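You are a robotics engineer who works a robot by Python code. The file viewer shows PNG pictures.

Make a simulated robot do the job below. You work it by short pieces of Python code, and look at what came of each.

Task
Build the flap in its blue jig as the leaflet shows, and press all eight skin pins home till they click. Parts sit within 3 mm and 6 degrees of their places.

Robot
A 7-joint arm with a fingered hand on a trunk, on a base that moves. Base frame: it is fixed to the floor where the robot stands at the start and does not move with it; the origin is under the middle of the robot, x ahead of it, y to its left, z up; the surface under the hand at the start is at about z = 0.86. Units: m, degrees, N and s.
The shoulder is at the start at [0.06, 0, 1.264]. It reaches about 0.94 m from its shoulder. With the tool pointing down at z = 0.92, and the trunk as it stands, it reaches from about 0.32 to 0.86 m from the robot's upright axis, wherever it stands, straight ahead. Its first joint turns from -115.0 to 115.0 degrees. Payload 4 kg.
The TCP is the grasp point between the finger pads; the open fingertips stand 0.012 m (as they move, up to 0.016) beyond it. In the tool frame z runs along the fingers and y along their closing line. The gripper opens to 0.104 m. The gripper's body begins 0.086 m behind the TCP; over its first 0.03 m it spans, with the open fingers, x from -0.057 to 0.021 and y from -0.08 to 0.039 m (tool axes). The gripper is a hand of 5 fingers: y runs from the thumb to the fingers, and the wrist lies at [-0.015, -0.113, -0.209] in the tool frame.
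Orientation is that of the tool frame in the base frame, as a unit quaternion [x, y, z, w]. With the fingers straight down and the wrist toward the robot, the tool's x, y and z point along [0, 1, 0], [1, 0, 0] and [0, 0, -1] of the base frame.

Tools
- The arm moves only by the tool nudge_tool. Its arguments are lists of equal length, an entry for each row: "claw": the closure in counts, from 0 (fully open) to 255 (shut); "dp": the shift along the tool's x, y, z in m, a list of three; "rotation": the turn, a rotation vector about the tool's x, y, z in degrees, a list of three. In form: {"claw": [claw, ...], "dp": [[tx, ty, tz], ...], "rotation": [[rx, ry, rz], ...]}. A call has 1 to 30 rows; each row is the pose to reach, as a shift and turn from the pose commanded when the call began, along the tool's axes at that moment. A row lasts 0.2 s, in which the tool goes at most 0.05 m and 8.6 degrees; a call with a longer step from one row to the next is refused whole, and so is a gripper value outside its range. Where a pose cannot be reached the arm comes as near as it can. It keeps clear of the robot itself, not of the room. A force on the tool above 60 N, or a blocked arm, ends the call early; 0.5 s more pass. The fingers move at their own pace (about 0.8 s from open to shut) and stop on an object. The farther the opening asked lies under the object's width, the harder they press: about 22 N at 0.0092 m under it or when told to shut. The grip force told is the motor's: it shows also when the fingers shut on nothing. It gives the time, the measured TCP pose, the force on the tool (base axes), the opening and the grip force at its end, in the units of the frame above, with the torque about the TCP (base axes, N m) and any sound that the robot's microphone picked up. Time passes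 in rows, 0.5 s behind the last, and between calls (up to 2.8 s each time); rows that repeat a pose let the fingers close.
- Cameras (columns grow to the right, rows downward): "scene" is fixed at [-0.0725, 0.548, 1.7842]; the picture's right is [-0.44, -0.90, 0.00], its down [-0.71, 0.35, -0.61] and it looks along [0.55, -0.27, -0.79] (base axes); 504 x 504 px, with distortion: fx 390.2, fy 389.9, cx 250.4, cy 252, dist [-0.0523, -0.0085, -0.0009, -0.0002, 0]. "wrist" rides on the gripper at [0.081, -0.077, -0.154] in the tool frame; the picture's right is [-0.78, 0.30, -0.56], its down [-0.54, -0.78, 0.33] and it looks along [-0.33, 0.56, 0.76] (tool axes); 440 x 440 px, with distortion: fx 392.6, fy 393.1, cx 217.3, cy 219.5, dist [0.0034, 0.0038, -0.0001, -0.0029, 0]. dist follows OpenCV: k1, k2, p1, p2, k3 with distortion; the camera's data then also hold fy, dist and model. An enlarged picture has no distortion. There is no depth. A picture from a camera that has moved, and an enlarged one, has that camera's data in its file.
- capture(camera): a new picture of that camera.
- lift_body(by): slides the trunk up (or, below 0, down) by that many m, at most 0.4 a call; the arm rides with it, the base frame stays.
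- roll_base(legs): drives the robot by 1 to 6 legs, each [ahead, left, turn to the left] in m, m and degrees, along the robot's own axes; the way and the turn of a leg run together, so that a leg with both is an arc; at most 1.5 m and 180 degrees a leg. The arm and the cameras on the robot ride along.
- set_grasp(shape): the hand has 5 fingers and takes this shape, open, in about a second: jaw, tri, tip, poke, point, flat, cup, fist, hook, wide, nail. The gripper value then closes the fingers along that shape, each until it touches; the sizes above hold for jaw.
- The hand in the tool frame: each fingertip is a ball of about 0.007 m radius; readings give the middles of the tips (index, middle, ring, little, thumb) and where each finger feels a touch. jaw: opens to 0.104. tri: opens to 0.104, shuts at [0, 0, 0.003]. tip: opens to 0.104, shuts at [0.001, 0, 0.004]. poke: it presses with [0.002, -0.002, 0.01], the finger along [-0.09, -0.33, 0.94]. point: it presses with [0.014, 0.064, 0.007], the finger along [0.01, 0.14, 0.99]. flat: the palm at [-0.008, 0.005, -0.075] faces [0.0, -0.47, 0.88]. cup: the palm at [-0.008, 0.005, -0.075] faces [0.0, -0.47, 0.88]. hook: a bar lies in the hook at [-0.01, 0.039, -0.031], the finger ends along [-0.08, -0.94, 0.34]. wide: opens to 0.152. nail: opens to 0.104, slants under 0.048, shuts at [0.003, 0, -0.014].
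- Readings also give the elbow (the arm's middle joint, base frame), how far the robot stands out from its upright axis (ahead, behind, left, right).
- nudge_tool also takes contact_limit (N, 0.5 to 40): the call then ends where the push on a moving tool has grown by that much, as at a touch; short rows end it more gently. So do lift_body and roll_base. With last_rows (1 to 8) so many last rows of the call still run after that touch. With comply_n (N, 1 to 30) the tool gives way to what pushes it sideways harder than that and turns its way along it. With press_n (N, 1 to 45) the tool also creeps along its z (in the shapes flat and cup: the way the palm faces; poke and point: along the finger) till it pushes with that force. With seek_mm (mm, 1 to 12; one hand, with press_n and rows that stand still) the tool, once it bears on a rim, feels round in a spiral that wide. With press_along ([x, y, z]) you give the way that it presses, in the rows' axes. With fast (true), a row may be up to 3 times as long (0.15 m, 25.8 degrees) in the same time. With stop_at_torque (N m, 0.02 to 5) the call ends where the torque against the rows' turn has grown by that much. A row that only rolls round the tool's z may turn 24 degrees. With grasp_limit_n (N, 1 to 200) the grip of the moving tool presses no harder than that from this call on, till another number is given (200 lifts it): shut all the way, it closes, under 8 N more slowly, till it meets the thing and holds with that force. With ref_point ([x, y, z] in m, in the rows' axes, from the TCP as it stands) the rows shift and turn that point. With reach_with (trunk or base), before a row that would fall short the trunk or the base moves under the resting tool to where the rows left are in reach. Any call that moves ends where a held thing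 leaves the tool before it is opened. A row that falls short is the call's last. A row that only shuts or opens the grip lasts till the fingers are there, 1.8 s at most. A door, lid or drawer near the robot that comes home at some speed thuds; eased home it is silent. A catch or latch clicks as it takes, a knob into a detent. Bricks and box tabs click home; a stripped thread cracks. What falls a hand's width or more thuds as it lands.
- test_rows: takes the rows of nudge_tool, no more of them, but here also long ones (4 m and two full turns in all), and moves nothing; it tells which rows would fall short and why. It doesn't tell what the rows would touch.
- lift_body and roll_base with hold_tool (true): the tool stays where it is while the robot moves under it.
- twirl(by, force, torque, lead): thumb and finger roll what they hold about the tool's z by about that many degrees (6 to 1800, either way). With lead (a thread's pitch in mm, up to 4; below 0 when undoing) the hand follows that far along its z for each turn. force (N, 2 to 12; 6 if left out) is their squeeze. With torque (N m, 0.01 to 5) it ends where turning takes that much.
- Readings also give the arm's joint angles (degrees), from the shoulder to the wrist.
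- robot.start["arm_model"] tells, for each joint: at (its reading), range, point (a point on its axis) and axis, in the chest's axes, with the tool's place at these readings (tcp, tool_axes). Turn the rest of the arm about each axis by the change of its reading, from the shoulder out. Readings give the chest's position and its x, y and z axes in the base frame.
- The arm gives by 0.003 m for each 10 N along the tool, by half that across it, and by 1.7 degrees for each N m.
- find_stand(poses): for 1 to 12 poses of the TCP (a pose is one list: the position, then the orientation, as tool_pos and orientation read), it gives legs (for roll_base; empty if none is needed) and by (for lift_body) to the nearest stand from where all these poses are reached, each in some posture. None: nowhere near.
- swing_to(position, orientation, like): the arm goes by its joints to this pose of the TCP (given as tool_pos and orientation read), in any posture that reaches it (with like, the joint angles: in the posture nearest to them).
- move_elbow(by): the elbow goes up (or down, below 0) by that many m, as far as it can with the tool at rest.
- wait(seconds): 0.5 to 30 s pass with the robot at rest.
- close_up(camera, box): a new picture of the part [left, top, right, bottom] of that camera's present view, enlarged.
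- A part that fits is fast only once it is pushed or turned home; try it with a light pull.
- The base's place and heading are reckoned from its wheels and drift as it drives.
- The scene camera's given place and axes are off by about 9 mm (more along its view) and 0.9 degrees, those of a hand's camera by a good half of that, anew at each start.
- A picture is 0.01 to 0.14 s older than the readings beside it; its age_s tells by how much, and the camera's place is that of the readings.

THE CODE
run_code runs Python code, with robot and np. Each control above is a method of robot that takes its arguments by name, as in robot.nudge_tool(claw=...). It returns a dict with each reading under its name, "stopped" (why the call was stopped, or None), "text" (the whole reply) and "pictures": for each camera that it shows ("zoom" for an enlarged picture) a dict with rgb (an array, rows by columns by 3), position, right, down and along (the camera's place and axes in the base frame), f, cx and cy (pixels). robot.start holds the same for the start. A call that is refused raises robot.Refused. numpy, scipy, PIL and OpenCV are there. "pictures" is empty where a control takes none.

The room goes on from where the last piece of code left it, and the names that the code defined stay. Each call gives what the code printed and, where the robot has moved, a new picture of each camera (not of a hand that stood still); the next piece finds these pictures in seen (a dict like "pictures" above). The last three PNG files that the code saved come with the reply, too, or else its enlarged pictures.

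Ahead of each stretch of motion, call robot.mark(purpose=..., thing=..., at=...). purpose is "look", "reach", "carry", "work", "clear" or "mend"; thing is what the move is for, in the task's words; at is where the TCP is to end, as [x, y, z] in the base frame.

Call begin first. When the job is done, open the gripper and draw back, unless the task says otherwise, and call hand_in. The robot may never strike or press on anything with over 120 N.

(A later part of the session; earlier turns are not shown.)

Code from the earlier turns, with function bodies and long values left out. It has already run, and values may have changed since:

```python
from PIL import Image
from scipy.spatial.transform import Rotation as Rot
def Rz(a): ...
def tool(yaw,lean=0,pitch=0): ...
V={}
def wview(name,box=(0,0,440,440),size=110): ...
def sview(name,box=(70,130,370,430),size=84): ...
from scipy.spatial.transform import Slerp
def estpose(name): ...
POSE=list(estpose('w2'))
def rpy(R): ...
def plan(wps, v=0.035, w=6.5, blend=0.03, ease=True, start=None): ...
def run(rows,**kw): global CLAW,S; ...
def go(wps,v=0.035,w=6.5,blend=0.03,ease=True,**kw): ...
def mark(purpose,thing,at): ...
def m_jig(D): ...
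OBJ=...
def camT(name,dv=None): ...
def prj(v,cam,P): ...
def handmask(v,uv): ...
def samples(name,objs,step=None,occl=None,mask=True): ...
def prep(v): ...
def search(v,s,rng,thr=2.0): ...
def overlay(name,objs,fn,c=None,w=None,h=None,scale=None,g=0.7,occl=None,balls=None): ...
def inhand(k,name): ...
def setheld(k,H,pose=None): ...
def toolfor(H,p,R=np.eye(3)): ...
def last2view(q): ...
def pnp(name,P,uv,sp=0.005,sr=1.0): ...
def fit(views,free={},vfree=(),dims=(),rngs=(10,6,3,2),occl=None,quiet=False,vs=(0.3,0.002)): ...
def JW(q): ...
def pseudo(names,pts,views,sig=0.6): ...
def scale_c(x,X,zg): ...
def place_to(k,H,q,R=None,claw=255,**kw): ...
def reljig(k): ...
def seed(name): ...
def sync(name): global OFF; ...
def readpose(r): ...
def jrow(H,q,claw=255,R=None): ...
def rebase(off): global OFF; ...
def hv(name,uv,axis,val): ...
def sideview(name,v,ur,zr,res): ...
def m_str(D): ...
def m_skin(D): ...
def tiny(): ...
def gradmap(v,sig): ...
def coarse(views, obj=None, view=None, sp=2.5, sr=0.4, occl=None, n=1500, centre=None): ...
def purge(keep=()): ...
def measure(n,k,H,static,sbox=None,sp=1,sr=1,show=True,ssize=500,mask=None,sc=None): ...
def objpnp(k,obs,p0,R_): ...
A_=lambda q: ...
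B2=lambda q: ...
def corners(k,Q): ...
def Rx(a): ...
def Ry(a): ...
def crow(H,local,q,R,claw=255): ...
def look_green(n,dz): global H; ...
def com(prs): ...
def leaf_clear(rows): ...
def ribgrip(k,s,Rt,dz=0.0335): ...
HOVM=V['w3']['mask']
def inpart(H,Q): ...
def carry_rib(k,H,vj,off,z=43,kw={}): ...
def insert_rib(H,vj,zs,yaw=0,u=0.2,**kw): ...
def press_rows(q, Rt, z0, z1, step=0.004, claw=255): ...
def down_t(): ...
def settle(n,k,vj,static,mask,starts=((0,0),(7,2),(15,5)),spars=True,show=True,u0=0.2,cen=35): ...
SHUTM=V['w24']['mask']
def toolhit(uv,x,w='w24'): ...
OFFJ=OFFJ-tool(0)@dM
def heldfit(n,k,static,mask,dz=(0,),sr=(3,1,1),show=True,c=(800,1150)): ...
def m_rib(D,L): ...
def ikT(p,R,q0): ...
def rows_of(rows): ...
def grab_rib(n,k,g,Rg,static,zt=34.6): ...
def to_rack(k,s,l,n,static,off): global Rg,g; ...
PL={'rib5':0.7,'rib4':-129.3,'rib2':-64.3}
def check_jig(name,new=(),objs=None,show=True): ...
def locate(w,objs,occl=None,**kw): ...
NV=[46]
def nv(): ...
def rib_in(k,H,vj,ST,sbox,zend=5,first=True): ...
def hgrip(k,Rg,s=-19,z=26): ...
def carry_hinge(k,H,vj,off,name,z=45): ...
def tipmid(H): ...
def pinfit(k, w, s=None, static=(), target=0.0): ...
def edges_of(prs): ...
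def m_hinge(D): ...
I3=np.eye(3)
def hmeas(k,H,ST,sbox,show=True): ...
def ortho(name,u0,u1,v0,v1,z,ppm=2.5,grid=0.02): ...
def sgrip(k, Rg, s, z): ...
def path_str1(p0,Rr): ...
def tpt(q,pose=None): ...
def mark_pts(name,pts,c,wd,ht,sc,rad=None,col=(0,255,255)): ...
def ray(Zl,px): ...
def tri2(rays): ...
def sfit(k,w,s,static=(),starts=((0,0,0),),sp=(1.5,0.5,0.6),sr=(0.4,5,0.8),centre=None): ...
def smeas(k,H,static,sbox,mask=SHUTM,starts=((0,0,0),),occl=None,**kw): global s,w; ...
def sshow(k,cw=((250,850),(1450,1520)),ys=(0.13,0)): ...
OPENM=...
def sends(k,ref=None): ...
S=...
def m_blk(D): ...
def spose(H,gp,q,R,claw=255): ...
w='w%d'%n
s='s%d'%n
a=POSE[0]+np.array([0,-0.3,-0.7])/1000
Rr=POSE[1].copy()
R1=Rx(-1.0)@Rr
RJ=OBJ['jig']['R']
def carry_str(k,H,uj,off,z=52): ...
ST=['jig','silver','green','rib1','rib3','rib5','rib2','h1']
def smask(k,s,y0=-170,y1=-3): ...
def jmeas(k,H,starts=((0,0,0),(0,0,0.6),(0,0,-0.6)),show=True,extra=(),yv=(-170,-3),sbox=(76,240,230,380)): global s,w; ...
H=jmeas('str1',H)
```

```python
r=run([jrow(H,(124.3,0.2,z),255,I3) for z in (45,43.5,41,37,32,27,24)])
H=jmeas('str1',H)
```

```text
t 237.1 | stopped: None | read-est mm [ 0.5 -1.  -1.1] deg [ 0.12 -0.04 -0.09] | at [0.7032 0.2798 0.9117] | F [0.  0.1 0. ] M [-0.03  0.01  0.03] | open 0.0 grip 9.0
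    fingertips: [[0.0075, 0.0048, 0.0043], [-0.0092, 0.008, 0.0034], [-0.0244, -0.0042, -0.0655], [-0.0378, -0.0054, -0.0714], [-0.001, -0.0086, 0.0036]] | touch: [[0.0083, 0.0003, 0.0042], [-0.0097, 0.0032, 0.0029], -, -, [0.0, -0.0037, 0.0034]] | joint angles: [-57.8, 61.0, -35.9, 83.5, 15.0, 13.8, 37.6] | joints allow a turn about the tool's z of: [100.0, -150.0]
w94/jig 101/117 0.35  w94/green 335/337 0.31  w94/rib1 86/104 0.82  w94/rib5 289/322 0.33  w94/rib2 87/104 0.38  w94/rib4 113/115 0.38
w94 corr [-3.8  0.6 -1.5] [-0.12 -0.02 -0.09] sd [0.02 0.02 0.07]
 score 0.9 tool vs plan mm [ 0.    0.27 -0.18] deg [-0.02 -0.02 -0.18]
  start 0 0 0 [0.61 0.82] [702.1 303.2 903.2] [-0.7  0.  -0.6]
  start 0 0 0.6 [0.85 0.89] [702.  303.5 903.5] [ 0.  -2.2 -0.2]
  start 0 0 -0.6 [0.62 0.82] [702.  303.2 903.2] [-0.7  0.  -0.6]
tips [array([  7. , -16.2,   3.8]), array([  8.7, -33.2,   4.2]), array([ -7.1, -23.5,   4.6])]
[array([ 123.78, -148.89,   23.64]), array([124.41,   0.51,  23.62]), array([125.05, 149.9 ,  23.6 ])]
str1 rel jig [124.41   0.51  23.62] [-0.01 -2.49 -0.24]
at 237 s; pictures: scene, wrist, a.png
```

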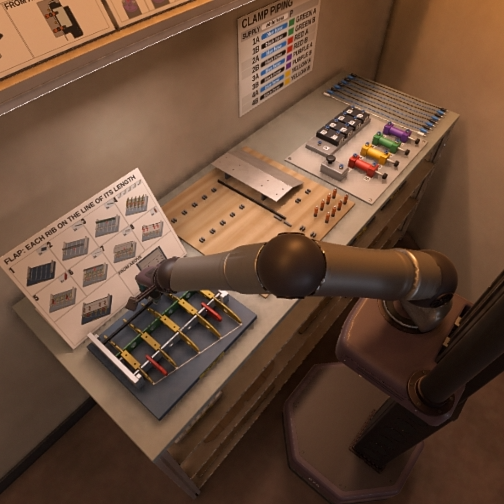

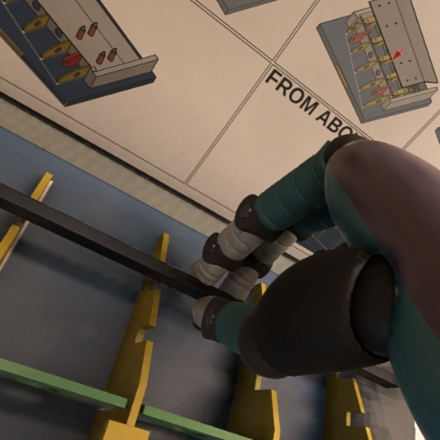

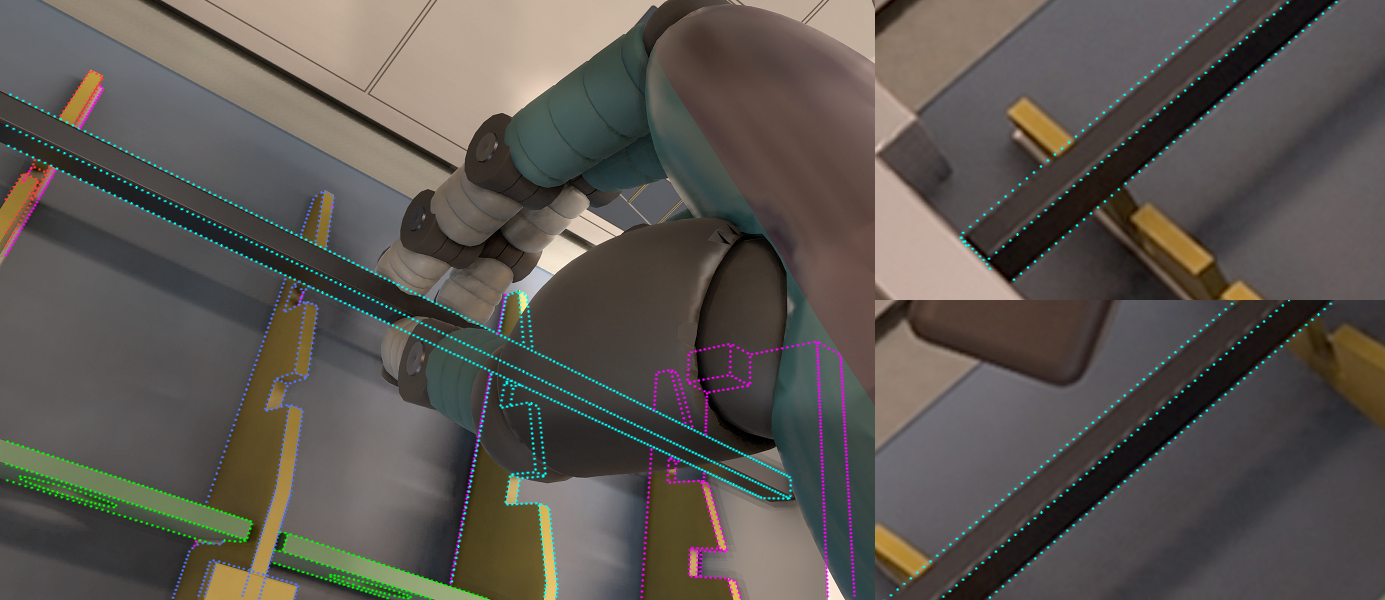

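```python
Rq=Ry(-1)
r=run([jrow(H,(u_,0.3,z),255,Rq) for u_,z in ((124.9,21.5),(124.9,19),(124.9,17),(124,16.6),(123,16.4),(122.1,16),(122.3,14.5),(122.8,12.5),(123,11))])
H=jmeas('str1',H,starts=((0,0,0),(0,0,0.6),(0,0,-0.6),(0,5,0)))
```

```text
t 239.5 | stopped: None | read-est mm [ 0.6 -1.1  0.5] deg [0.05 0.01 0.44] | at [0.702  0.2799 0.8989] | F [ 0.  -0.4  0.4] M [ 0.01 -0.    0.  ] | open 0.0 grip 9.0
    fingertips: [[0.0075, 0.0048, 0.0043], [-0.0092, 0.008, 0.0034], [-0.0244, -0.0042, -0.0655], [-0.0378, -0.0054, -0.0714], [-0.001, -0.0086, 0.0036]] | touch: [[0.008, 0.0007, 0.0047], [-0.0094, 0.004, 0.0021], -, -, [-0.0005, -0.0035, 0.0029]] | joint angles: [-56.0, 61.8, -33.9, 82.4, 14.9, 14.2, 36.6] | joints allow a turn about the tool's z of: [100.0, -150.0]
w95/jig 59/94 0.94  w95/green 349/352 0.26  w95/rib1 69/121 1.30  w95/rib5 303/343 0.75  w95/rib2 80/95 0.35  w95/rib4 108/110 0.38
w95 corr [-3.8  1.  -1.7] [ 0.02 -0.07 -0.11] sd [0.03 0.03 0.08]
 score 0.91 tool vs plan mm [0.49 0.03 0.34] deg [ 0.08 -0.01  0.23]
  start 0 0 0 [0.6  0.77] [701.5 303.6 889.4] [-0.7  1.1  0.3]
  start 0 0 0.6 [0.57 0.8 ] [701.5 303.7 889.5] [-0.2  0.1  0.5]
  start 0 0 -0.6 [0.61 0.77] [701.5 303.  889.4] [-1.   1.3  0. ]
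  start 0 5 0 [0.56 0.63] [700.8 303.3 889.6] [-0.5  4.4  0.4]
tips [array([  6.3, -16. ,   5.5]), array([  8.1, -32.9,   5.7]), array([ -7.8, -23.3,   5.8])]
[array([ 124.06, -149.39,   12.3 ]), array([123.97,  -0.02,   9.52]), array([123.88, 149.36,   6.74])]
str1 rel jig [123.97  -0.02   9.52] [-1.07  1.01  0.02]
at 239 s; pictures: scene, wrist, a.png
```

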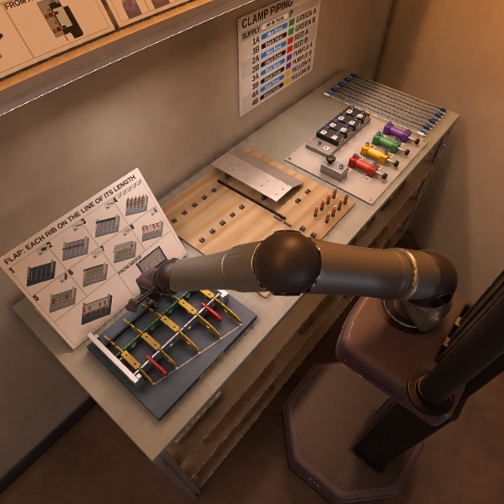

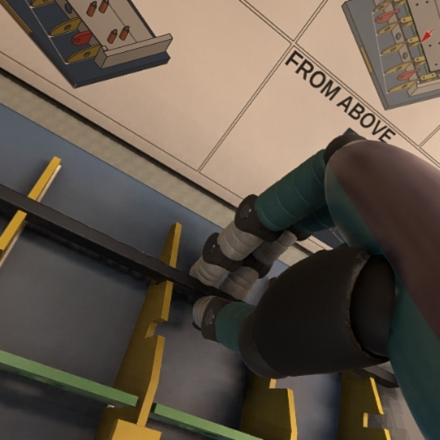

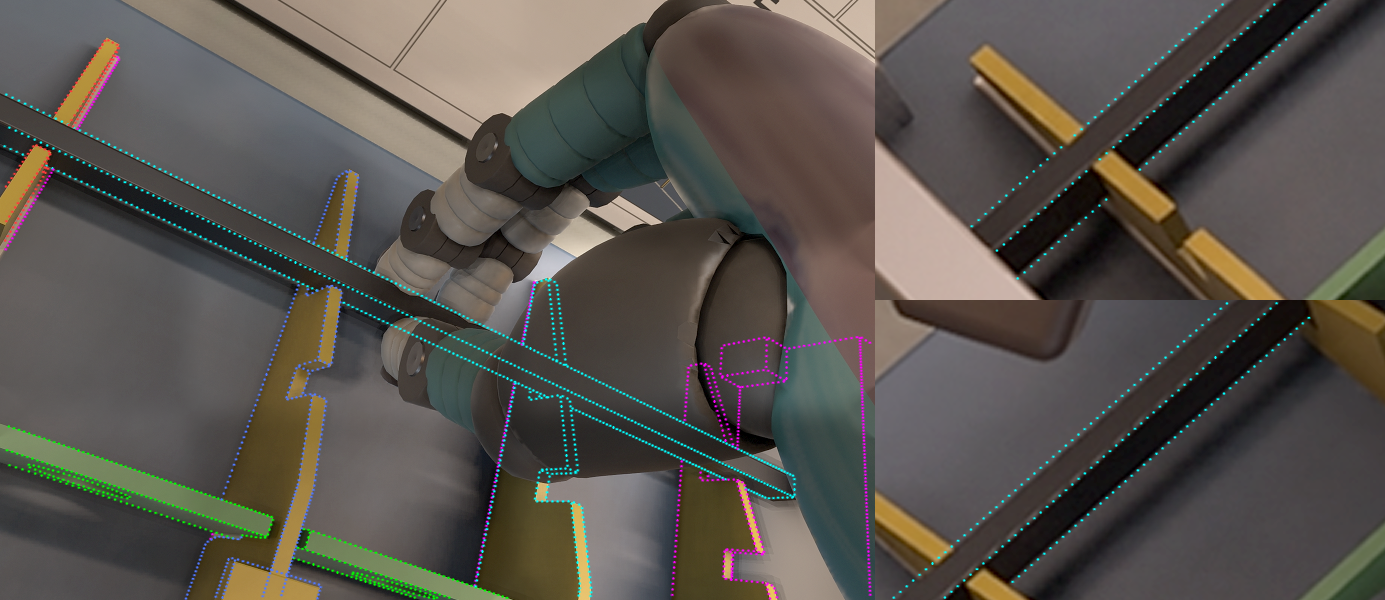

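```python
p0,Rr=POSE[0].copy(),POSE[1].copy()
o=OBJ['str2']; print(o['p'],rpy(o['R']))
def str2pt(u): o=OBJ['str2']; d=o['R'][:,1]; return o['p']+d*(u-o['p'][0])/d[0]
Rg=Rz(-4)@Ry(-22)@Rx(4.5)@tool(90)
IDX=np.array([0.0087,0.0085,0.0043])
g=np.zeros(3); ti=Rg@IDX; g[0]=0.6742-ti[0]; g[2]=0.8667+0.0082-ti[2]; g[1]=str2pt(0.678)[1]-(Rg@np.array([0.004,0,0.004]))[1]
print(g,[((g+Rg@np.array(q)-[0,0,0.8667])*1000).round(1) for q in (IDX,(-0.0087,0.008,0.004),(0,-0.0085,0.0032),(0.001,-0.034,-0.0194),(0.004,-0.037,-0.031))])
hov=g+np.array([-0.014,0.0,0.022])
def path_str2(p0,Rr):
    sl=Slerp([0,1],Rot.from_matrix([Rr,Rg]))
    return plan([(p0+[0,0,0.02],Rr,220,0.014),(p0+[-0.003,-0.005,0.055],Rr,200,0.025),(np.array([0.675,0.17,0.965]),sl(0.15).as_matrix(),180),((0.645,-0.15,0.945),Rg,158),(hov+[-0.012,0.005,0.022],Rg,158,0.03),(hov,Rg,158,0.018)],v=0.044,w=7.5,blend=0.04)
rows=path_str2(p0,Rr); t=robot.test_rows(**rows_of(rows))['text']; print(len(rows),leaf_clear(rows),t.split('\n')[0])
if t.startswith('every'):
    r=run([(p0+[0,0,-0.0022],Rr,255),(p0+[0,0,-0.0022],Rr,222)])
    mark('clear','first stringer',p0+[0,0,0.04]); mark('reach','second stringer',g)
    rebase(np.array([0.002,0.0005,-0.003]))
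    run(path_str2(POSE[0].copy(),Rr)); w='w%d'%nv(); wview(w); V[w]['mask']=HOVM+OPENM; seed(w)
    SB=['skin','str2','bA','bB']; locate(w,SB,sp=4)
    overlay(w,SB,'a.png',scale=0.5)
    OBJ['str1']['p']=JW((123.3,0.2,7.3)); OBJ['str1']['R']=RJ.copy()
    check_jig('s%d'%NV[0],[],objs=['silver','green']+list(PL)+['str1'])
```

```text
[ 0.7784 -0.2164  0.8667] [-0.041   0.0642 91.361 ]
[ 0.6803 -0.2193  0.8815] [array([ 674.2, -210. ,    8.2]), array([ 690.2, -211.6,   15. ]), array([ 681.1, -227.6,   11.2]), array([ 670.7, -254.1,   29.9]), array([ 663.4, -257.5,   39.3])]
21 0.046 every row is in reach
t 241.1 | stopped: None | read-est mm [0.7 0.6 0.7] deg [-0.03  0.02  0.21] | at [0.7025 0.28   0.897 ] | F [ 0.1 -0.4  0.5] M [0.01 0.02 0.01] | open 0.0135 grip 0.0
    fingertips: [[0.0092, 0.0139, 0.0035], [-0.0099, 0.0137, 0.004], [-0.0253, -0.0064, -0.0559], [-0.0374, -0.0078, -0.0625], [0.0007, -0.0153, 0.0029]] | joint angles: [-56.0, 62.2, -33.8, 82.2, 14.9, 14.1, 36.6] | joints allow a turn about the tool's z of: [100.0, -150.0]
t 246.7 | stopped: None | read-est mm [ 0.8 -0.8  1.3] deg [-0.08  0.4   0.11] | at [ 0.6663 -0.2193  0.9035] | F [ 1.5 -0.4 -1.1] M [-0.03 -0.01 -0.01] | open 0.0383 grip 0.1
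    fingertips: [[0.0089, 0.0272, 0.004], [-0.0084, 0.026, 0.0043], [-0.0241, -0.0073, -0.0551], [-0.0368, -0.0073, -0.0619], [-0.0001, -0.0267, 0.0024]] | joint angles: [74.5, 98.5, 86.9, 76.7, -54.2, 66.2, -103.7] | joints allow a turn about the tool's z of: [360.0, -100.0]
w96/str2 37/97 1.17  w96/bA 77/104 0.34  w96/bB 72/82 0.79
w96 corr [ 1.9  0.6 -3.2] [-0.76 -0.05  0.03] sd [0.18 0.37 0.41]
 score 0.84 tool vs plan mm [ 0.84 -0.4   0.81] deg [-0.75  0.33  0.09]
0.96 silver rel jig [ 0.2   0.66 -0.53] [-0.07 -0.56 -0.09]
0.98 green rel jig [70.5   0.69 -0.54] [ 0.01 -0.54  0.01]
0.81 rib5 rel jig [-0.12  0.74  0.05] [0.55 0.01 0.38]
0.82 rib4 rel jig [  -0.2  -129.62    0.23] [-0.4  -0.04  0.51]
0.82 rib2 rel jig [ -0.14 -64.69   0.04] [-0.48  0.   -0.01]
0.79 rib1 rel jig [-0.15 64.97  0.  ] [-0.53  0.1   0.1 ]
0.81 rib3 rel jig [ -0.22 130.65   0.02] [-0.37 -0.1  -0.45]
0.92 h1 rel jig [-0.5  97.51  0.08] [-0.99  0.2   1.58]
0.92 h2 rel jig [ -0.49 -97.18  -0.11] [-0.31 -0.14  0.24]
0.92 str1 rel jig [123.75  -0.16   7.34] [-0.38 -3.17 -0.12]
at 247 s; pictures: scene, wrist, a.png, b.png
```

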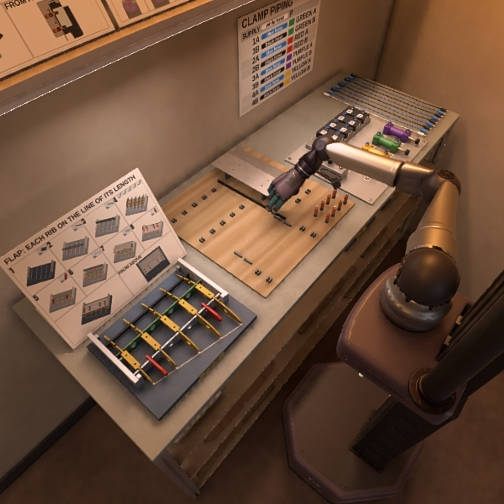

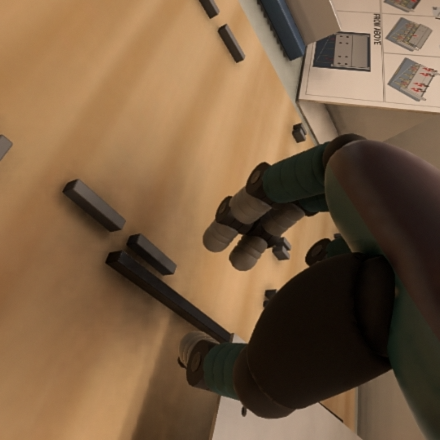

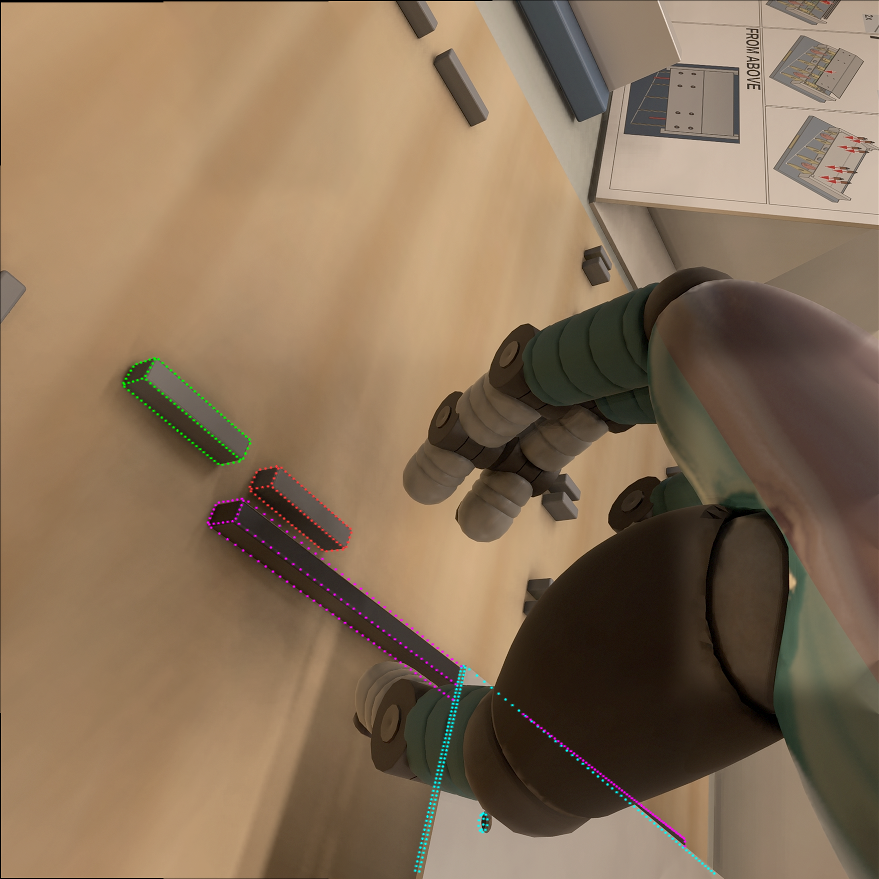

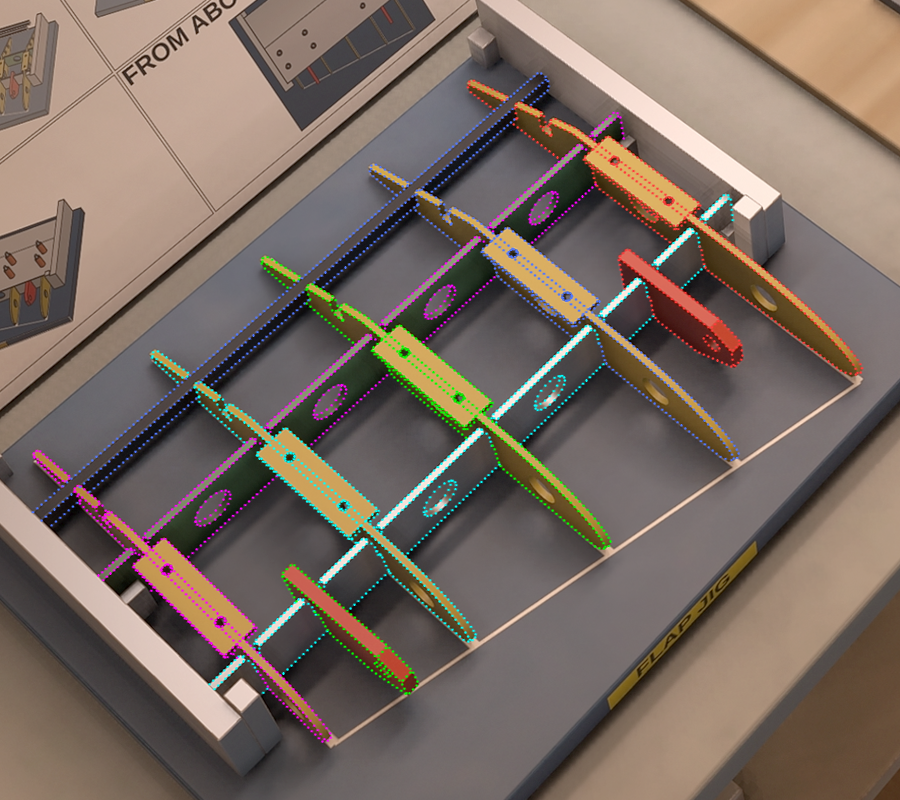

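```python
MIDM=[[(1758,660),(1480,540),(1370,520),(1030,640),(850,800),(790,960),(900,1090),(1100,1090),(1050,1200),(980,1350),(780,1310),(690,1400),(740,1540),(900,1600),(1040,1690),(1200,1660),(1580,1470),(1720,1758),(1758,1758)]]
V[w]['mask']=MIDM; locate(w,SB,sp=1.5); sync(w)
r=go([(g+[-0.007,0,0.009],Rg,158),(g+[-0.0008,0,0.0012],Rg,160)],v=0.007,blend=0.004)
w='w%d'%nv(); wview(w); V[w]['mask']=MIDM; locate(w,SB,sp=1); sync(w)
print([((tpt(q)-[0,0,0.8667])*1000).round(1) for q in np.array(S['fingertips'])[[0,1,4]]], str2pt(0.678))
overlay(w,SB,'a.png',scale=0.5)
```

```text
w96/skin 24/68 0.38  w96/str2 61/135 1.06  w96/bA 82/106 1.02  w96/bB 55/86 1.06
w96 corr [ 2.7  1.  -4.2] [-0.16 -0.24  0.  ] sd [0.1  0.29 0.25]
 score 0.8 tool vs plan mm [ 1.63  0.04 -0.22] deg [-0.15  0.14  0.07]
t 248.1 | stopped: None | read-est mm [-1.7  0.2 -1.1] deg [-0.08  0.4   0.11] | at [ 0.6795 -0.2193  0.8827] | F [ 0.5 -0.3 -1.7] M [ 0.03 -0.   -0.03] | open 0.0383 grip 0.0
    fingertips: [[0.0089, 0.0272, 0.004], [-0.0084, 0.026, 0.0043], [-0.0241, -0.0073, -0.0551], [-0.0368, -0.0073, -0.0619], [-0.0001, -0.0267, 0.0024]] | joint angles: [72.4, 100.1, 85.8, 73.8, -54.4, 65.3, -105.5] | joints allow a turn about the tool's z of: [360.0, -100.0]
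w97/skin 36/47 0.15  w97/str2 51/133 1.07  w97/bA 97/119 0.58  w97/bB 67/93 1.08
w97 corr [ 2.8  2.5 -3.3] [-0.34 -0.25 -0.36] sd [0.1  0.26 0.27]
 score 0.74 tool vs plan mm [-1.23  1.24  0.69] deg [-0.33  0.13 -0.3 ]
[array([ 672.8, -190.1,   11.5]), array([ 688.8, -192.5,   17.6]), array([ 678. , -244.5,   12.7])] [ 0.678  -0.2188  0.8667]
at 248 s; pictures: scene, wrist, a.png
```

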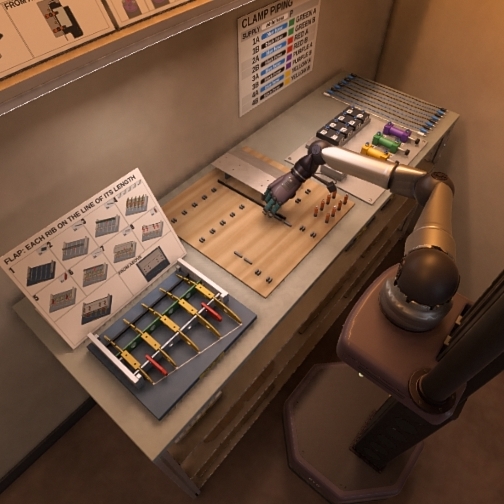

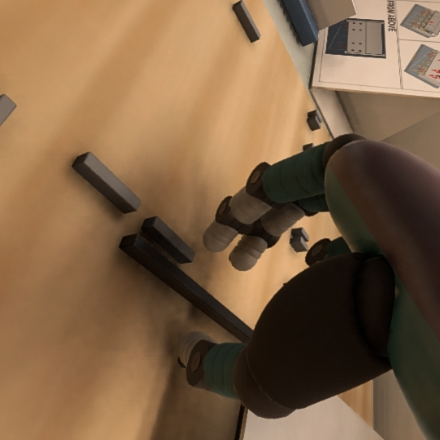

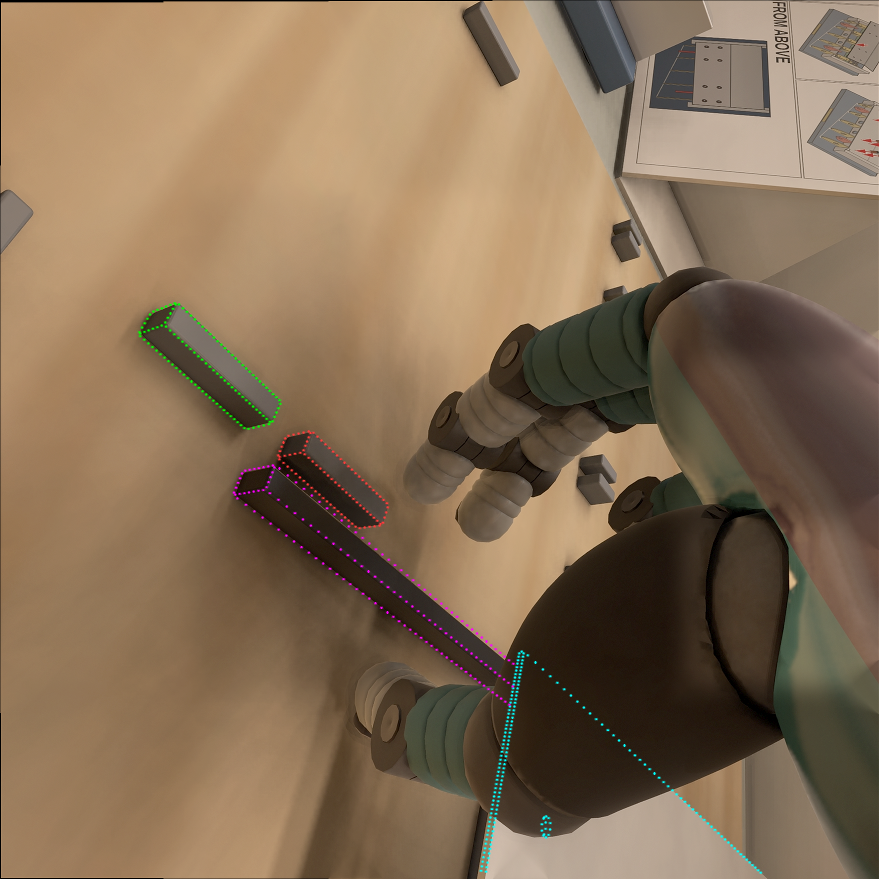

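```python
a=g+[0.0002,0.0002,0.0]
r=run([(a+[0,0,0.0006],Rg,180),(a,Rg,205),(a,Rg,255)],grasp_limit_n=6)
n=nv(); w='w%d'%n; s='s%d'%n; wview(w); V[w]['mask']=SHUTM; locate(w,['skin','bA','bB'],sp=1,occl=['str2']); sync(w)
sview(s,(200,160,310,245)); V[s]['mask']=[]
o=OBJ['str2']; piv=str2pt(0.678); p_,R_=o['p'].copy(),o['R'].copy(); res=[]
for ya in (-2,0,2,4,6,8):
    o['R']=Rz(ya)@R_; o['p']=piv+Rz(ya)@(p_-piv)
    coarse({w:['str2'],s:['str2']},obj='str2',sp=(0.5,1,0.2),sr=(2,0.1,0.8),centre=piv,occl=['skin','bB'],n=600); fit({w:['str2'],s:['str2']},free={'str2':((1,1,0.3),(3,0.1,0.5))},rngs=(5,3,2),occl=['skin','bB'],quiet=True)
    sc=[]
    for v_ in (w,s):
        s_=samples(v_,['str2'],occl=['skin','bB'])['str2']; off,wt=search(V[v_],s_,2,1.2); sc.append(((abs(off)<0.8)*(wt>0)).mean())
    res.append((sum(sc),o['p'].copy(),o['R'].copy())); print(ya,np.round(sc,2),o['p'],rpy(o['R']@Rz(-90)))
_,o['p'],o['R']=max(res,key=lambda x:x[0]); H=inhand('str2',w); print(inpart(H,S['fingertips']),inpart(H,S.get('touch',[])))
Image.fromarray(np.hstack([overlay(w,['str2'],None,(879,879),1750,1750,0.4),overlay(s,['str2'],None,(0.76,-0.21,0.87),560,560,1.25)])).save('a.png')
```

```text
t 250.8 | stopped: None | read-est mm [-0.1  0.6  0.4] deg [0.32 0.05 0.08] | at [ 0.6805 -0.2191  0.8815] | F [0.2 0.4 3.4] M [-0.05 -0.01 -0.05] | open 0.0025 grip 4.9
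    fingertips: [[0.0095, 0.0049, 0.0036], [-0.0087, 0.0036, 0.0026], [-0.0247, -0.0072, -0.0593], [-0.0369, -0.0083, -0.0651], [-0.0002, -0.0084, 0.0018]] | touch: [[0.009, -0.0002, 0.006], -, -, -, [0.0009, -0.0044, 0.0061]] | joint angles: [72.2, 100.5, 86.0, 73.0, -54.2, 65.3, -106.3] | joints allow a turn about the tool's z of: [360.0, -100.0]
w98/skin 72/119 0.60  w98/bA 105/120 0.41  w98/bB 78/94 0.53
w98 corr [ 1.4  0.6 -2.7] [-0.01  0.25  0.19] sd [0.08 0.22 0.21]
 score 0.81 tool vs plan mm [-0.81 -1.26  0.73] deg [0.36 0.29 0.27]
-2 [0.37 0.39] [ 0.7782 -0.2185  0.8669] [-2.5638  0.0934  0.6594]
0 [0.52 0.58] [ 0.778  -0.2174  0.8665] [-7.2847  0.1764  1.4569]
2 [0.33 0.19] [ 0.7783 -0.2146  0.8666] [-3.7783  0.0097  2.2229]
4 [0.13 0.26] [ 0.7779 -0.2129  0.8669] [-0.6908  0.0727  4.4708]
6 [0.13 0.26] [ 0.7779 -0.211   0.8672] [ 1.8514 -0.1124  5.509 ]
8 [0.18 0.2 ] [ 0.7769 -0.2022  0.8671] [ 1.1365 -0.1023  9.3934]
[array([  4.3, 105.5,   9.4]), array([ 0.5, 89.2, 16.6]), array([-22.5,  98.5,  76.5]), array([-26.2,  89.5,  85.9]), array([-10.3,  98.1,  11.8])] [array([ -0.3, 104.5,   6.3]), None, None, None, array([-5.5, 97.2,  8.3])]
at 251 s; pictures: scene, wrist, a.png
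```

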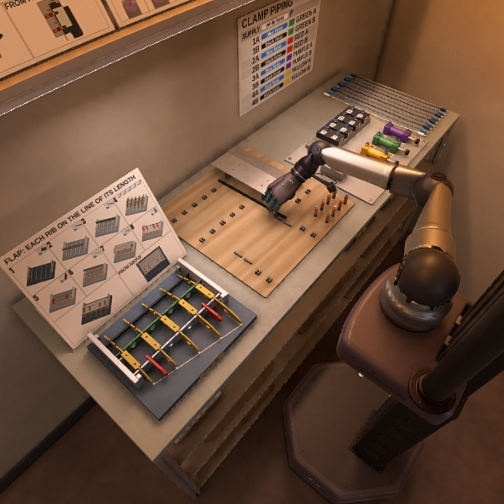

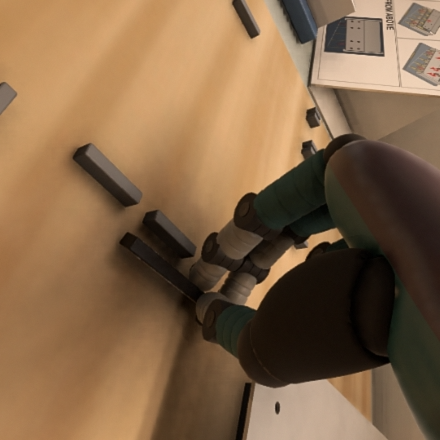

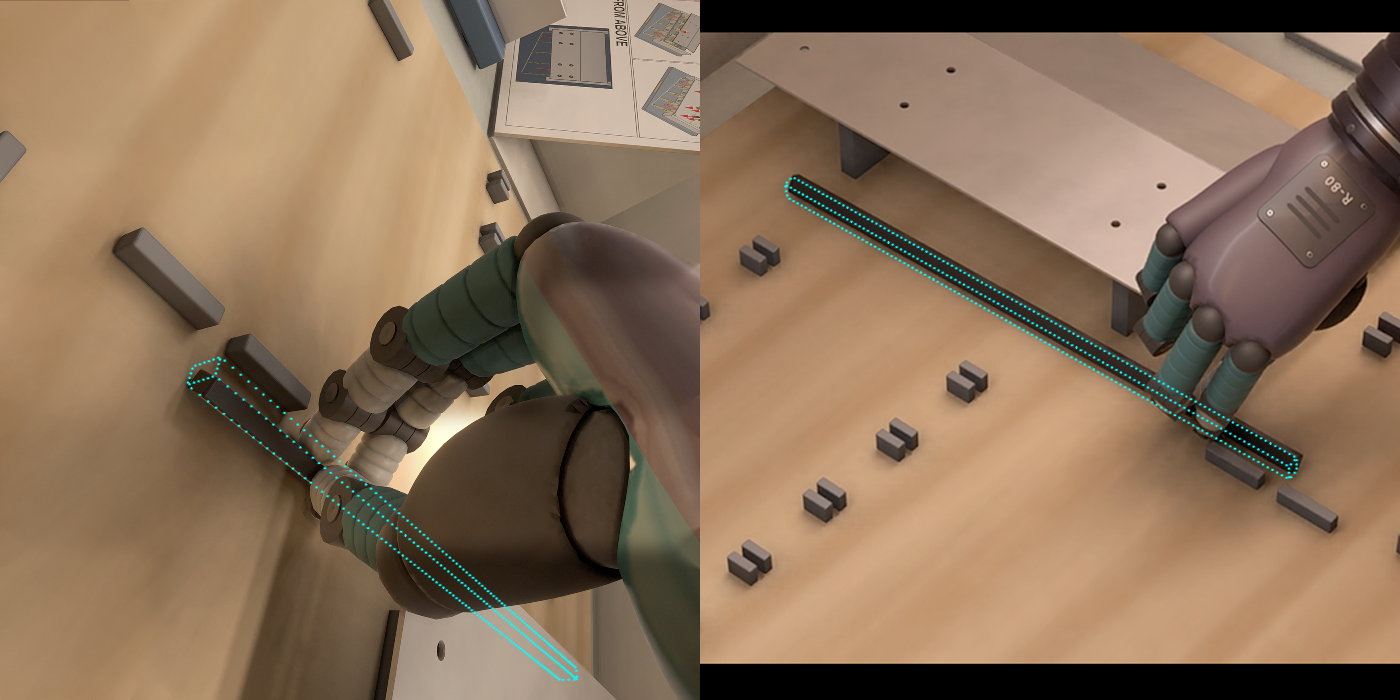

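```python
def score(k,views,occl):
    sc=[]
    for v_ in views:
        s_=samples(v_,[k],occl=occl)[k]; off,wt=search(V[v_],s_,2,1.2); sc.append(((abs(off)<0.8)*(wt>0)).mean())
    return np.array(sc)
res=[]
for ro in (10,18,26,34,45):
    edge=p_+R_@np.array([-0.0029,0,0]); Rn=R_@Ry(-ro); o['R']=Rn; o['p']=edge+Rn@np.array([0.0029,0,0])
    coarse({w:['str2'],s:['str2']},obj='str2',sp=(0.5,0.8,0.2),sr=(3,0.1,0.4),centre=piv,occl=['skin','bB'],n=600); fit({w:['str2'],s:['str2']},free={'str2':((1,1,0.3),(3,0.1,0.5))},rngs=(5,3,2),occl=['skin','bB'],quiet=True)
    sc=score('str2',(w,s),['skin','bB']); res.append((sum(sc),o['p'].copy(),o['R'].copy())); print(ro,np.round(sc,2),o['p'],rpy(o['R']@Rz(-90)))
_,o['p'],o['R']=max(res,key=lambda x:x[0]); H=inhand('str2',w); print(inpart(H,S['fingertips']),inpart(H,S.get('touch',[])))
Image.fromarray(np.hstack([overlay(w,['str2'],None,(700,1100),600,600,1.1),np.vstack([overlay(s,['str2'],None,str2pt(u_),110,55,6) for u_ in (0.645,0.91)])])).save('a.png')
```

```text
10 [0.41 0.51] [ 0.7788 -0.2177  0.8679] [16.6193  0.1464  1.4179]
18 [0.68 0.46] [ 0.7786 -0.2169  0.868 ] [28.2564  0.2109  1.7002]
26 [0.75 0.57] [ 0.7787 -0.2168  0.8682] [31.57    0.3478  1.5852]
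34 [0.71 0.61] [ 0.7785 -0.2165  0.8684] [35.2185  0.4886  1.491 ]
45 [0.57 0.61] [ 0.7784 -0.216   0.869 ] [41.629   0.6814  1.3584]
[array([  8.4, 106.2,   3.9]), array([ 9.8, 89.8, 11.9]), array([29.5, 98.8, 73. ]), array([32.6, 89.8, 82.6]), array([-1.5, 98.8, 14.9])] [array([  2.9, 105.2,   4.5]), None, None, None, array([ 0.1, 97.9,  9.2])]
at 251 s; pictures: a.png
```

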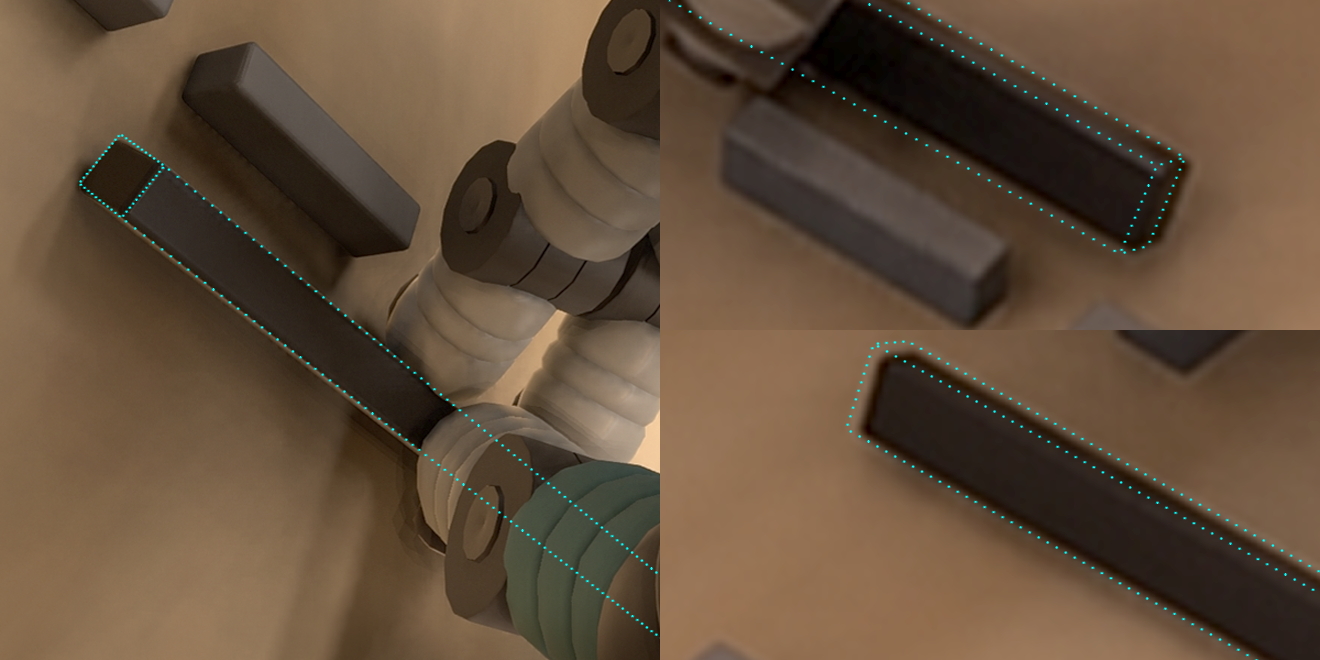

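```python
mark('mend','second stringer',POSE[0]+[0,0.004,0])
p0,Rr=POSE[0].copy(),POSE[1].copy()
r=run([(p0+np.array([0.0002,d,0.0001*d*1000*0.5]),Rr,255) for d in (0.0015,0.003,0.0042)],grasp_limit_n=2)
def fit2(rolls=(0,10,20,33),yaws=(0,),piv=None,sbox=(200,160,310,245),mask=SHUTM,static=('skin','bA','bB'),dv=0,show=(0.645,0.91)):
    global w,s,H
    o=OBJ['str2']; n=nv(); w='w%d'%n; s='s%d'%n; wview(w); V[w]['mask']=mask; locate(w,list(static),sp=1,occl=['str2']); sync(w)
    sview(s,sbox); V[s]['mask']=[]; res=[]; c=o['p'].copy(); c[2]=0.8667; d=o['R'][:,1]; R0_=Rz(np.degrees(np.arctan2(-d[0],d[1])))
    piv=c if piv is None else piv
    for ya in yaws:
      for ro in rolls:
        sg=1 if ro>=0 else -1; Ra=Rz(ya)@R0_; ca=piv+Rz(ya)@(c-piv)+[0,dv,0]; edge=ca+Ra@np.array([-0.0029*sg,0,0]); o['R']=Ra@Ry(-ro); o['p']=edge+o['R']@np.array([0.0029*sg,0,0])
        coarse({w:['str2'],s:['str2']},obj='str2',sp=(0.7,1,0.2),sr=(3,0.1,0.6),centre=piv,occl=['skin','bB','bA'],n=600); fit({w:['str2'],s:['str2']},free={'str2':((1,1,0.3),(3,0.1,0.5))},rngs=(5,3,2),occl=['skin','bB','bA'],quiet=True)
        sc=score('str2',(w,s),['skin','bB','bA']); res.append((sum(sc),o['p'].copy(),o['R'].copy())); print(ya,ro,np.round(sc,2),o['p'],rpy(o['R']@Rz(-90)).round(1))
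    _,o['p'],o['R']=max(res,key=lambda x:x[0]); H=inhand('str2',w); print(inpart(H,S['fingertips']),inpart(H,S.get('touch',[]))); purge([w,s])
    Image.fromarray(np.hstack([overlay(w,['str2'],None,(700,1100),600,600,1.1),np.vstack([overlay(s,['str2'],None,o['p']+o['R']@np.array([0,y,0]),110,55,6) for y in (0.133,-0.133)])])).save('a.png')
fit2(piv=str2pt(0.678))
```

```text
t 251.7 | stopped: None | read-est mm [-1.7 -1.7  0.3] deg [-0.17 -0.32 -0.22] | at [ 0.6799 -0.2161  0.8825] | F [-1.2 -0.4  3.1] M [-0.04  0.02 -0.03] | open 0.0006 grip 2.2
    fingertips: [[0.0086, 0.0039, 0.004], [-0.009, 0.0026, 0.0028], [-0.0255, -0.0061, -0.061], [-0.0367, -0.0068, -0.0676], [-0.0012, -0.0085, 0.002]] | touch: [[0.009, -0.001, 0.0042], -, -, -, [0.0005, -0.0071, 0.0064]] | joint angles: [72.2, 100.3, 85.8, 73.6, -54.2, 64.9, -105.7] | joints allow a turn about the tool's z of: [360.0, -100.0]
w99/skin 71/121 0.63  w99/bA 105/120 0.34  w99/bB 75/95 0.53
w99 corr [ 2.8  0.6 -2.4] [-0.07  0.31  0.19] sd [0.08 0.22 0.23]
 score 0.8 tool vs plan mm [-0.07 -0.92  1.03] deg [-0.08  0.03 -0.05]
0 0 [0.37 0.72] [ 0.7784 -0.2181  0.8669] [2.3 0.  1.7]
0 10 [0.57 0.61] [ 0.7785 -0.2164  0.867 ] [13.   0.1  1.8]
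0 20 [0.62 0.46] [ 0.7786 -0.216   0.867 ] [15.9  0.3  1.8]
0 33 [0.54 0.6 ] [ 0.7786 -0.2148  0.8684] [31.9  0.5  1.4]
[array([  9.5, 104.9,   8.2]), array([ 8.2, 89.1, 16.1]), array([10. , 98.2, 81.9]), array([10.3, 90.4, 92.3]), array([-2.5, 97.4, 15.5])] [array([  4.6, 105.5,   8.6]), None, None, None, array([-1.9, 97.2, 10.7])]
at 252 s; pictures: scene, wrist, a.png
```

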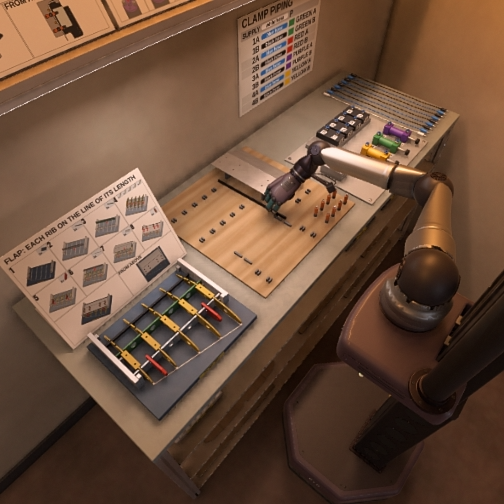

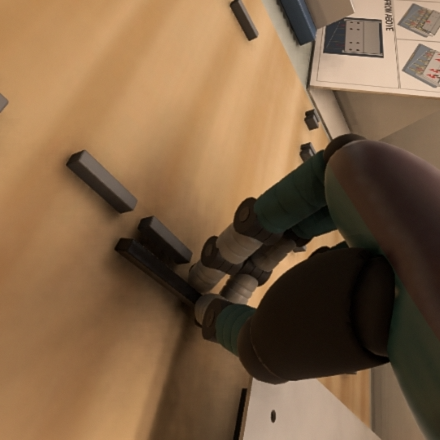

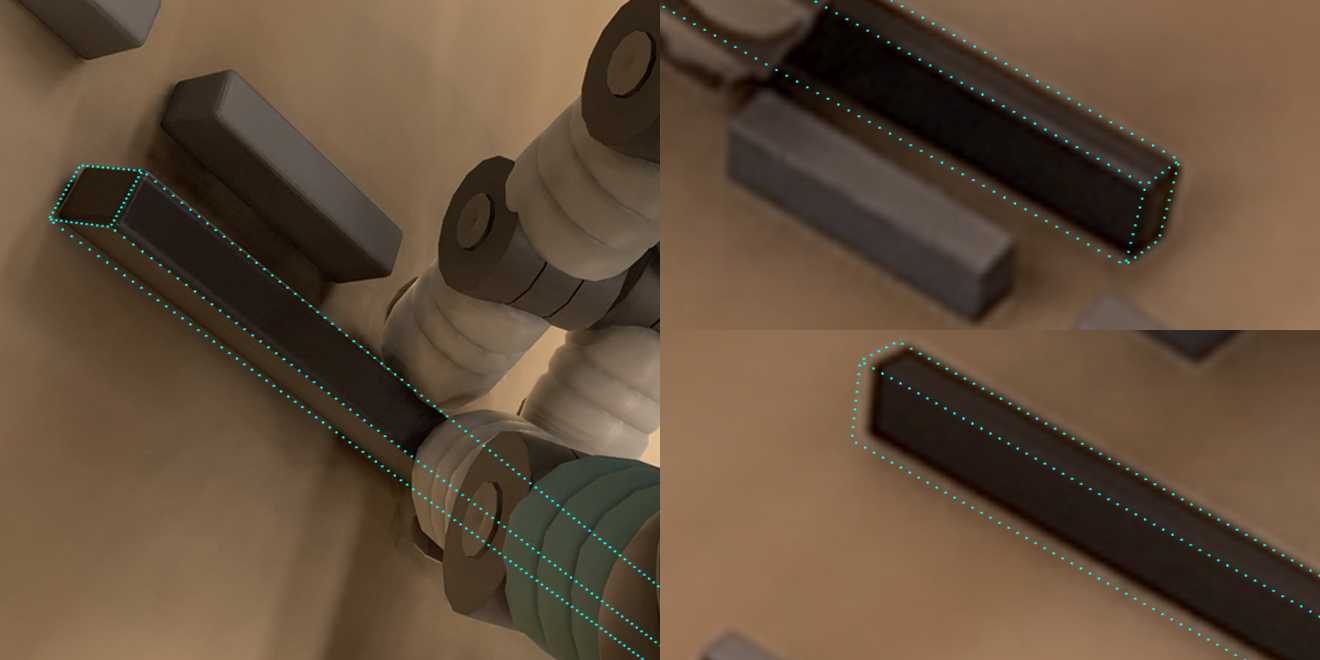

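```python
p0,Rr=POSE[0].copy(),POSE[1].copy()
Rd=Ry(0)@Rx(4)@tool(91)
gd=np.array([0.650,-0.2198,0.8667+0.0205])-Rd@np.array([0,-0.001,0.0035])
rows=[(p0+np.array([0.0004,dv,dz])/np.array([1,1000,1000]),Rr,255) for dv,dz in ((2,0.7),(4.5,2),(6,4.5),(6,8.5))]
rows+=plan([(rows[-1][0]+[-0.008,-0.002,0.003],Rr,255),(gd,Rd,255)],v=0.008,w=5,blend=0.005,start=rows[-1])
print(min((p+R@IDX)[2]-0.8667 for p,R,_ in rows[4:]))
r=run(rows)
fit2(rolls=(0,),piv=str2pt(0.678))
print([((tpt(q)-[0,0,0.8667])*1000).round(1) for q in np.array(S['fingertips'])[[0,1,4]]], str2pt(0.65))
```

```text
0.02007956710859682
t 253.0 | stopped: stopped in row 5: the held thing left the tool; the commanded pose is now the measured one | read-est mm [0. 0. 0.] deg [0. 0. 0.] | at [ 0.6826 -0.2116  0.886 ] | F [-0.3 -1.2  1.1] M [-0.01 -0.02 -0.03] | open 0.0005 grip 1.6
    fingertips: [[0.0084, 0.0034, 0.0038], [-0.0076, 0.0034, 0.003], [-0.0251, -0.0061, -0.0591], [-0.036, -0.008, -0.0651], [-0.0004, -0.0094, 0.0018]] | touch: [-, -, -, -, [0.0015, -0.0098, 0.009]] | joint angles: [72.0, 100.0, 85.7, 74.2, -54.1, 64.4, -105.1] | joints allow a turn about the tool's z of: [360.0, -100.0] | stopped in row 5: the held thing left the tool; the commanded pose is now the measured one
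w100/skin 69/128 0.42  w100/bA 101/122 0.78  w100/bB 70/95 0.68
w100 corr [ 1.3  0.1 -2.6] [ 0.14 -0.2  -0.  ] sd [0.09 0.15 0.17]
 score 0.79 tool vs plan mm [-1.36  0.14 -0.57] deg [ 0.19 -0.25  0.01]
0 0 [0.33 0.83] [ 0.7783 -0.2173  0.8663] [-4.1  0.1  1.6]
[array([ 12. , 103. ,  13.4]), array([10. , 88.6, 20. ]), array([-8.7, 96.8, 82. ]), array([-12.6,  89.2,  91.2]), array([-1.9, 96.5, 16.5])] [None, None, None, None, array([-1.3, 95.5,  9.2])]
[array([ 675. , -207.3,   12.3]), array([ 689.5, -208.4,   19.1]), array([ 681.9, -220.8,   16.4])] [ 0.65   -0.2209  0.8666]
at 253 s; pictures: scene, wrist, a.png
```

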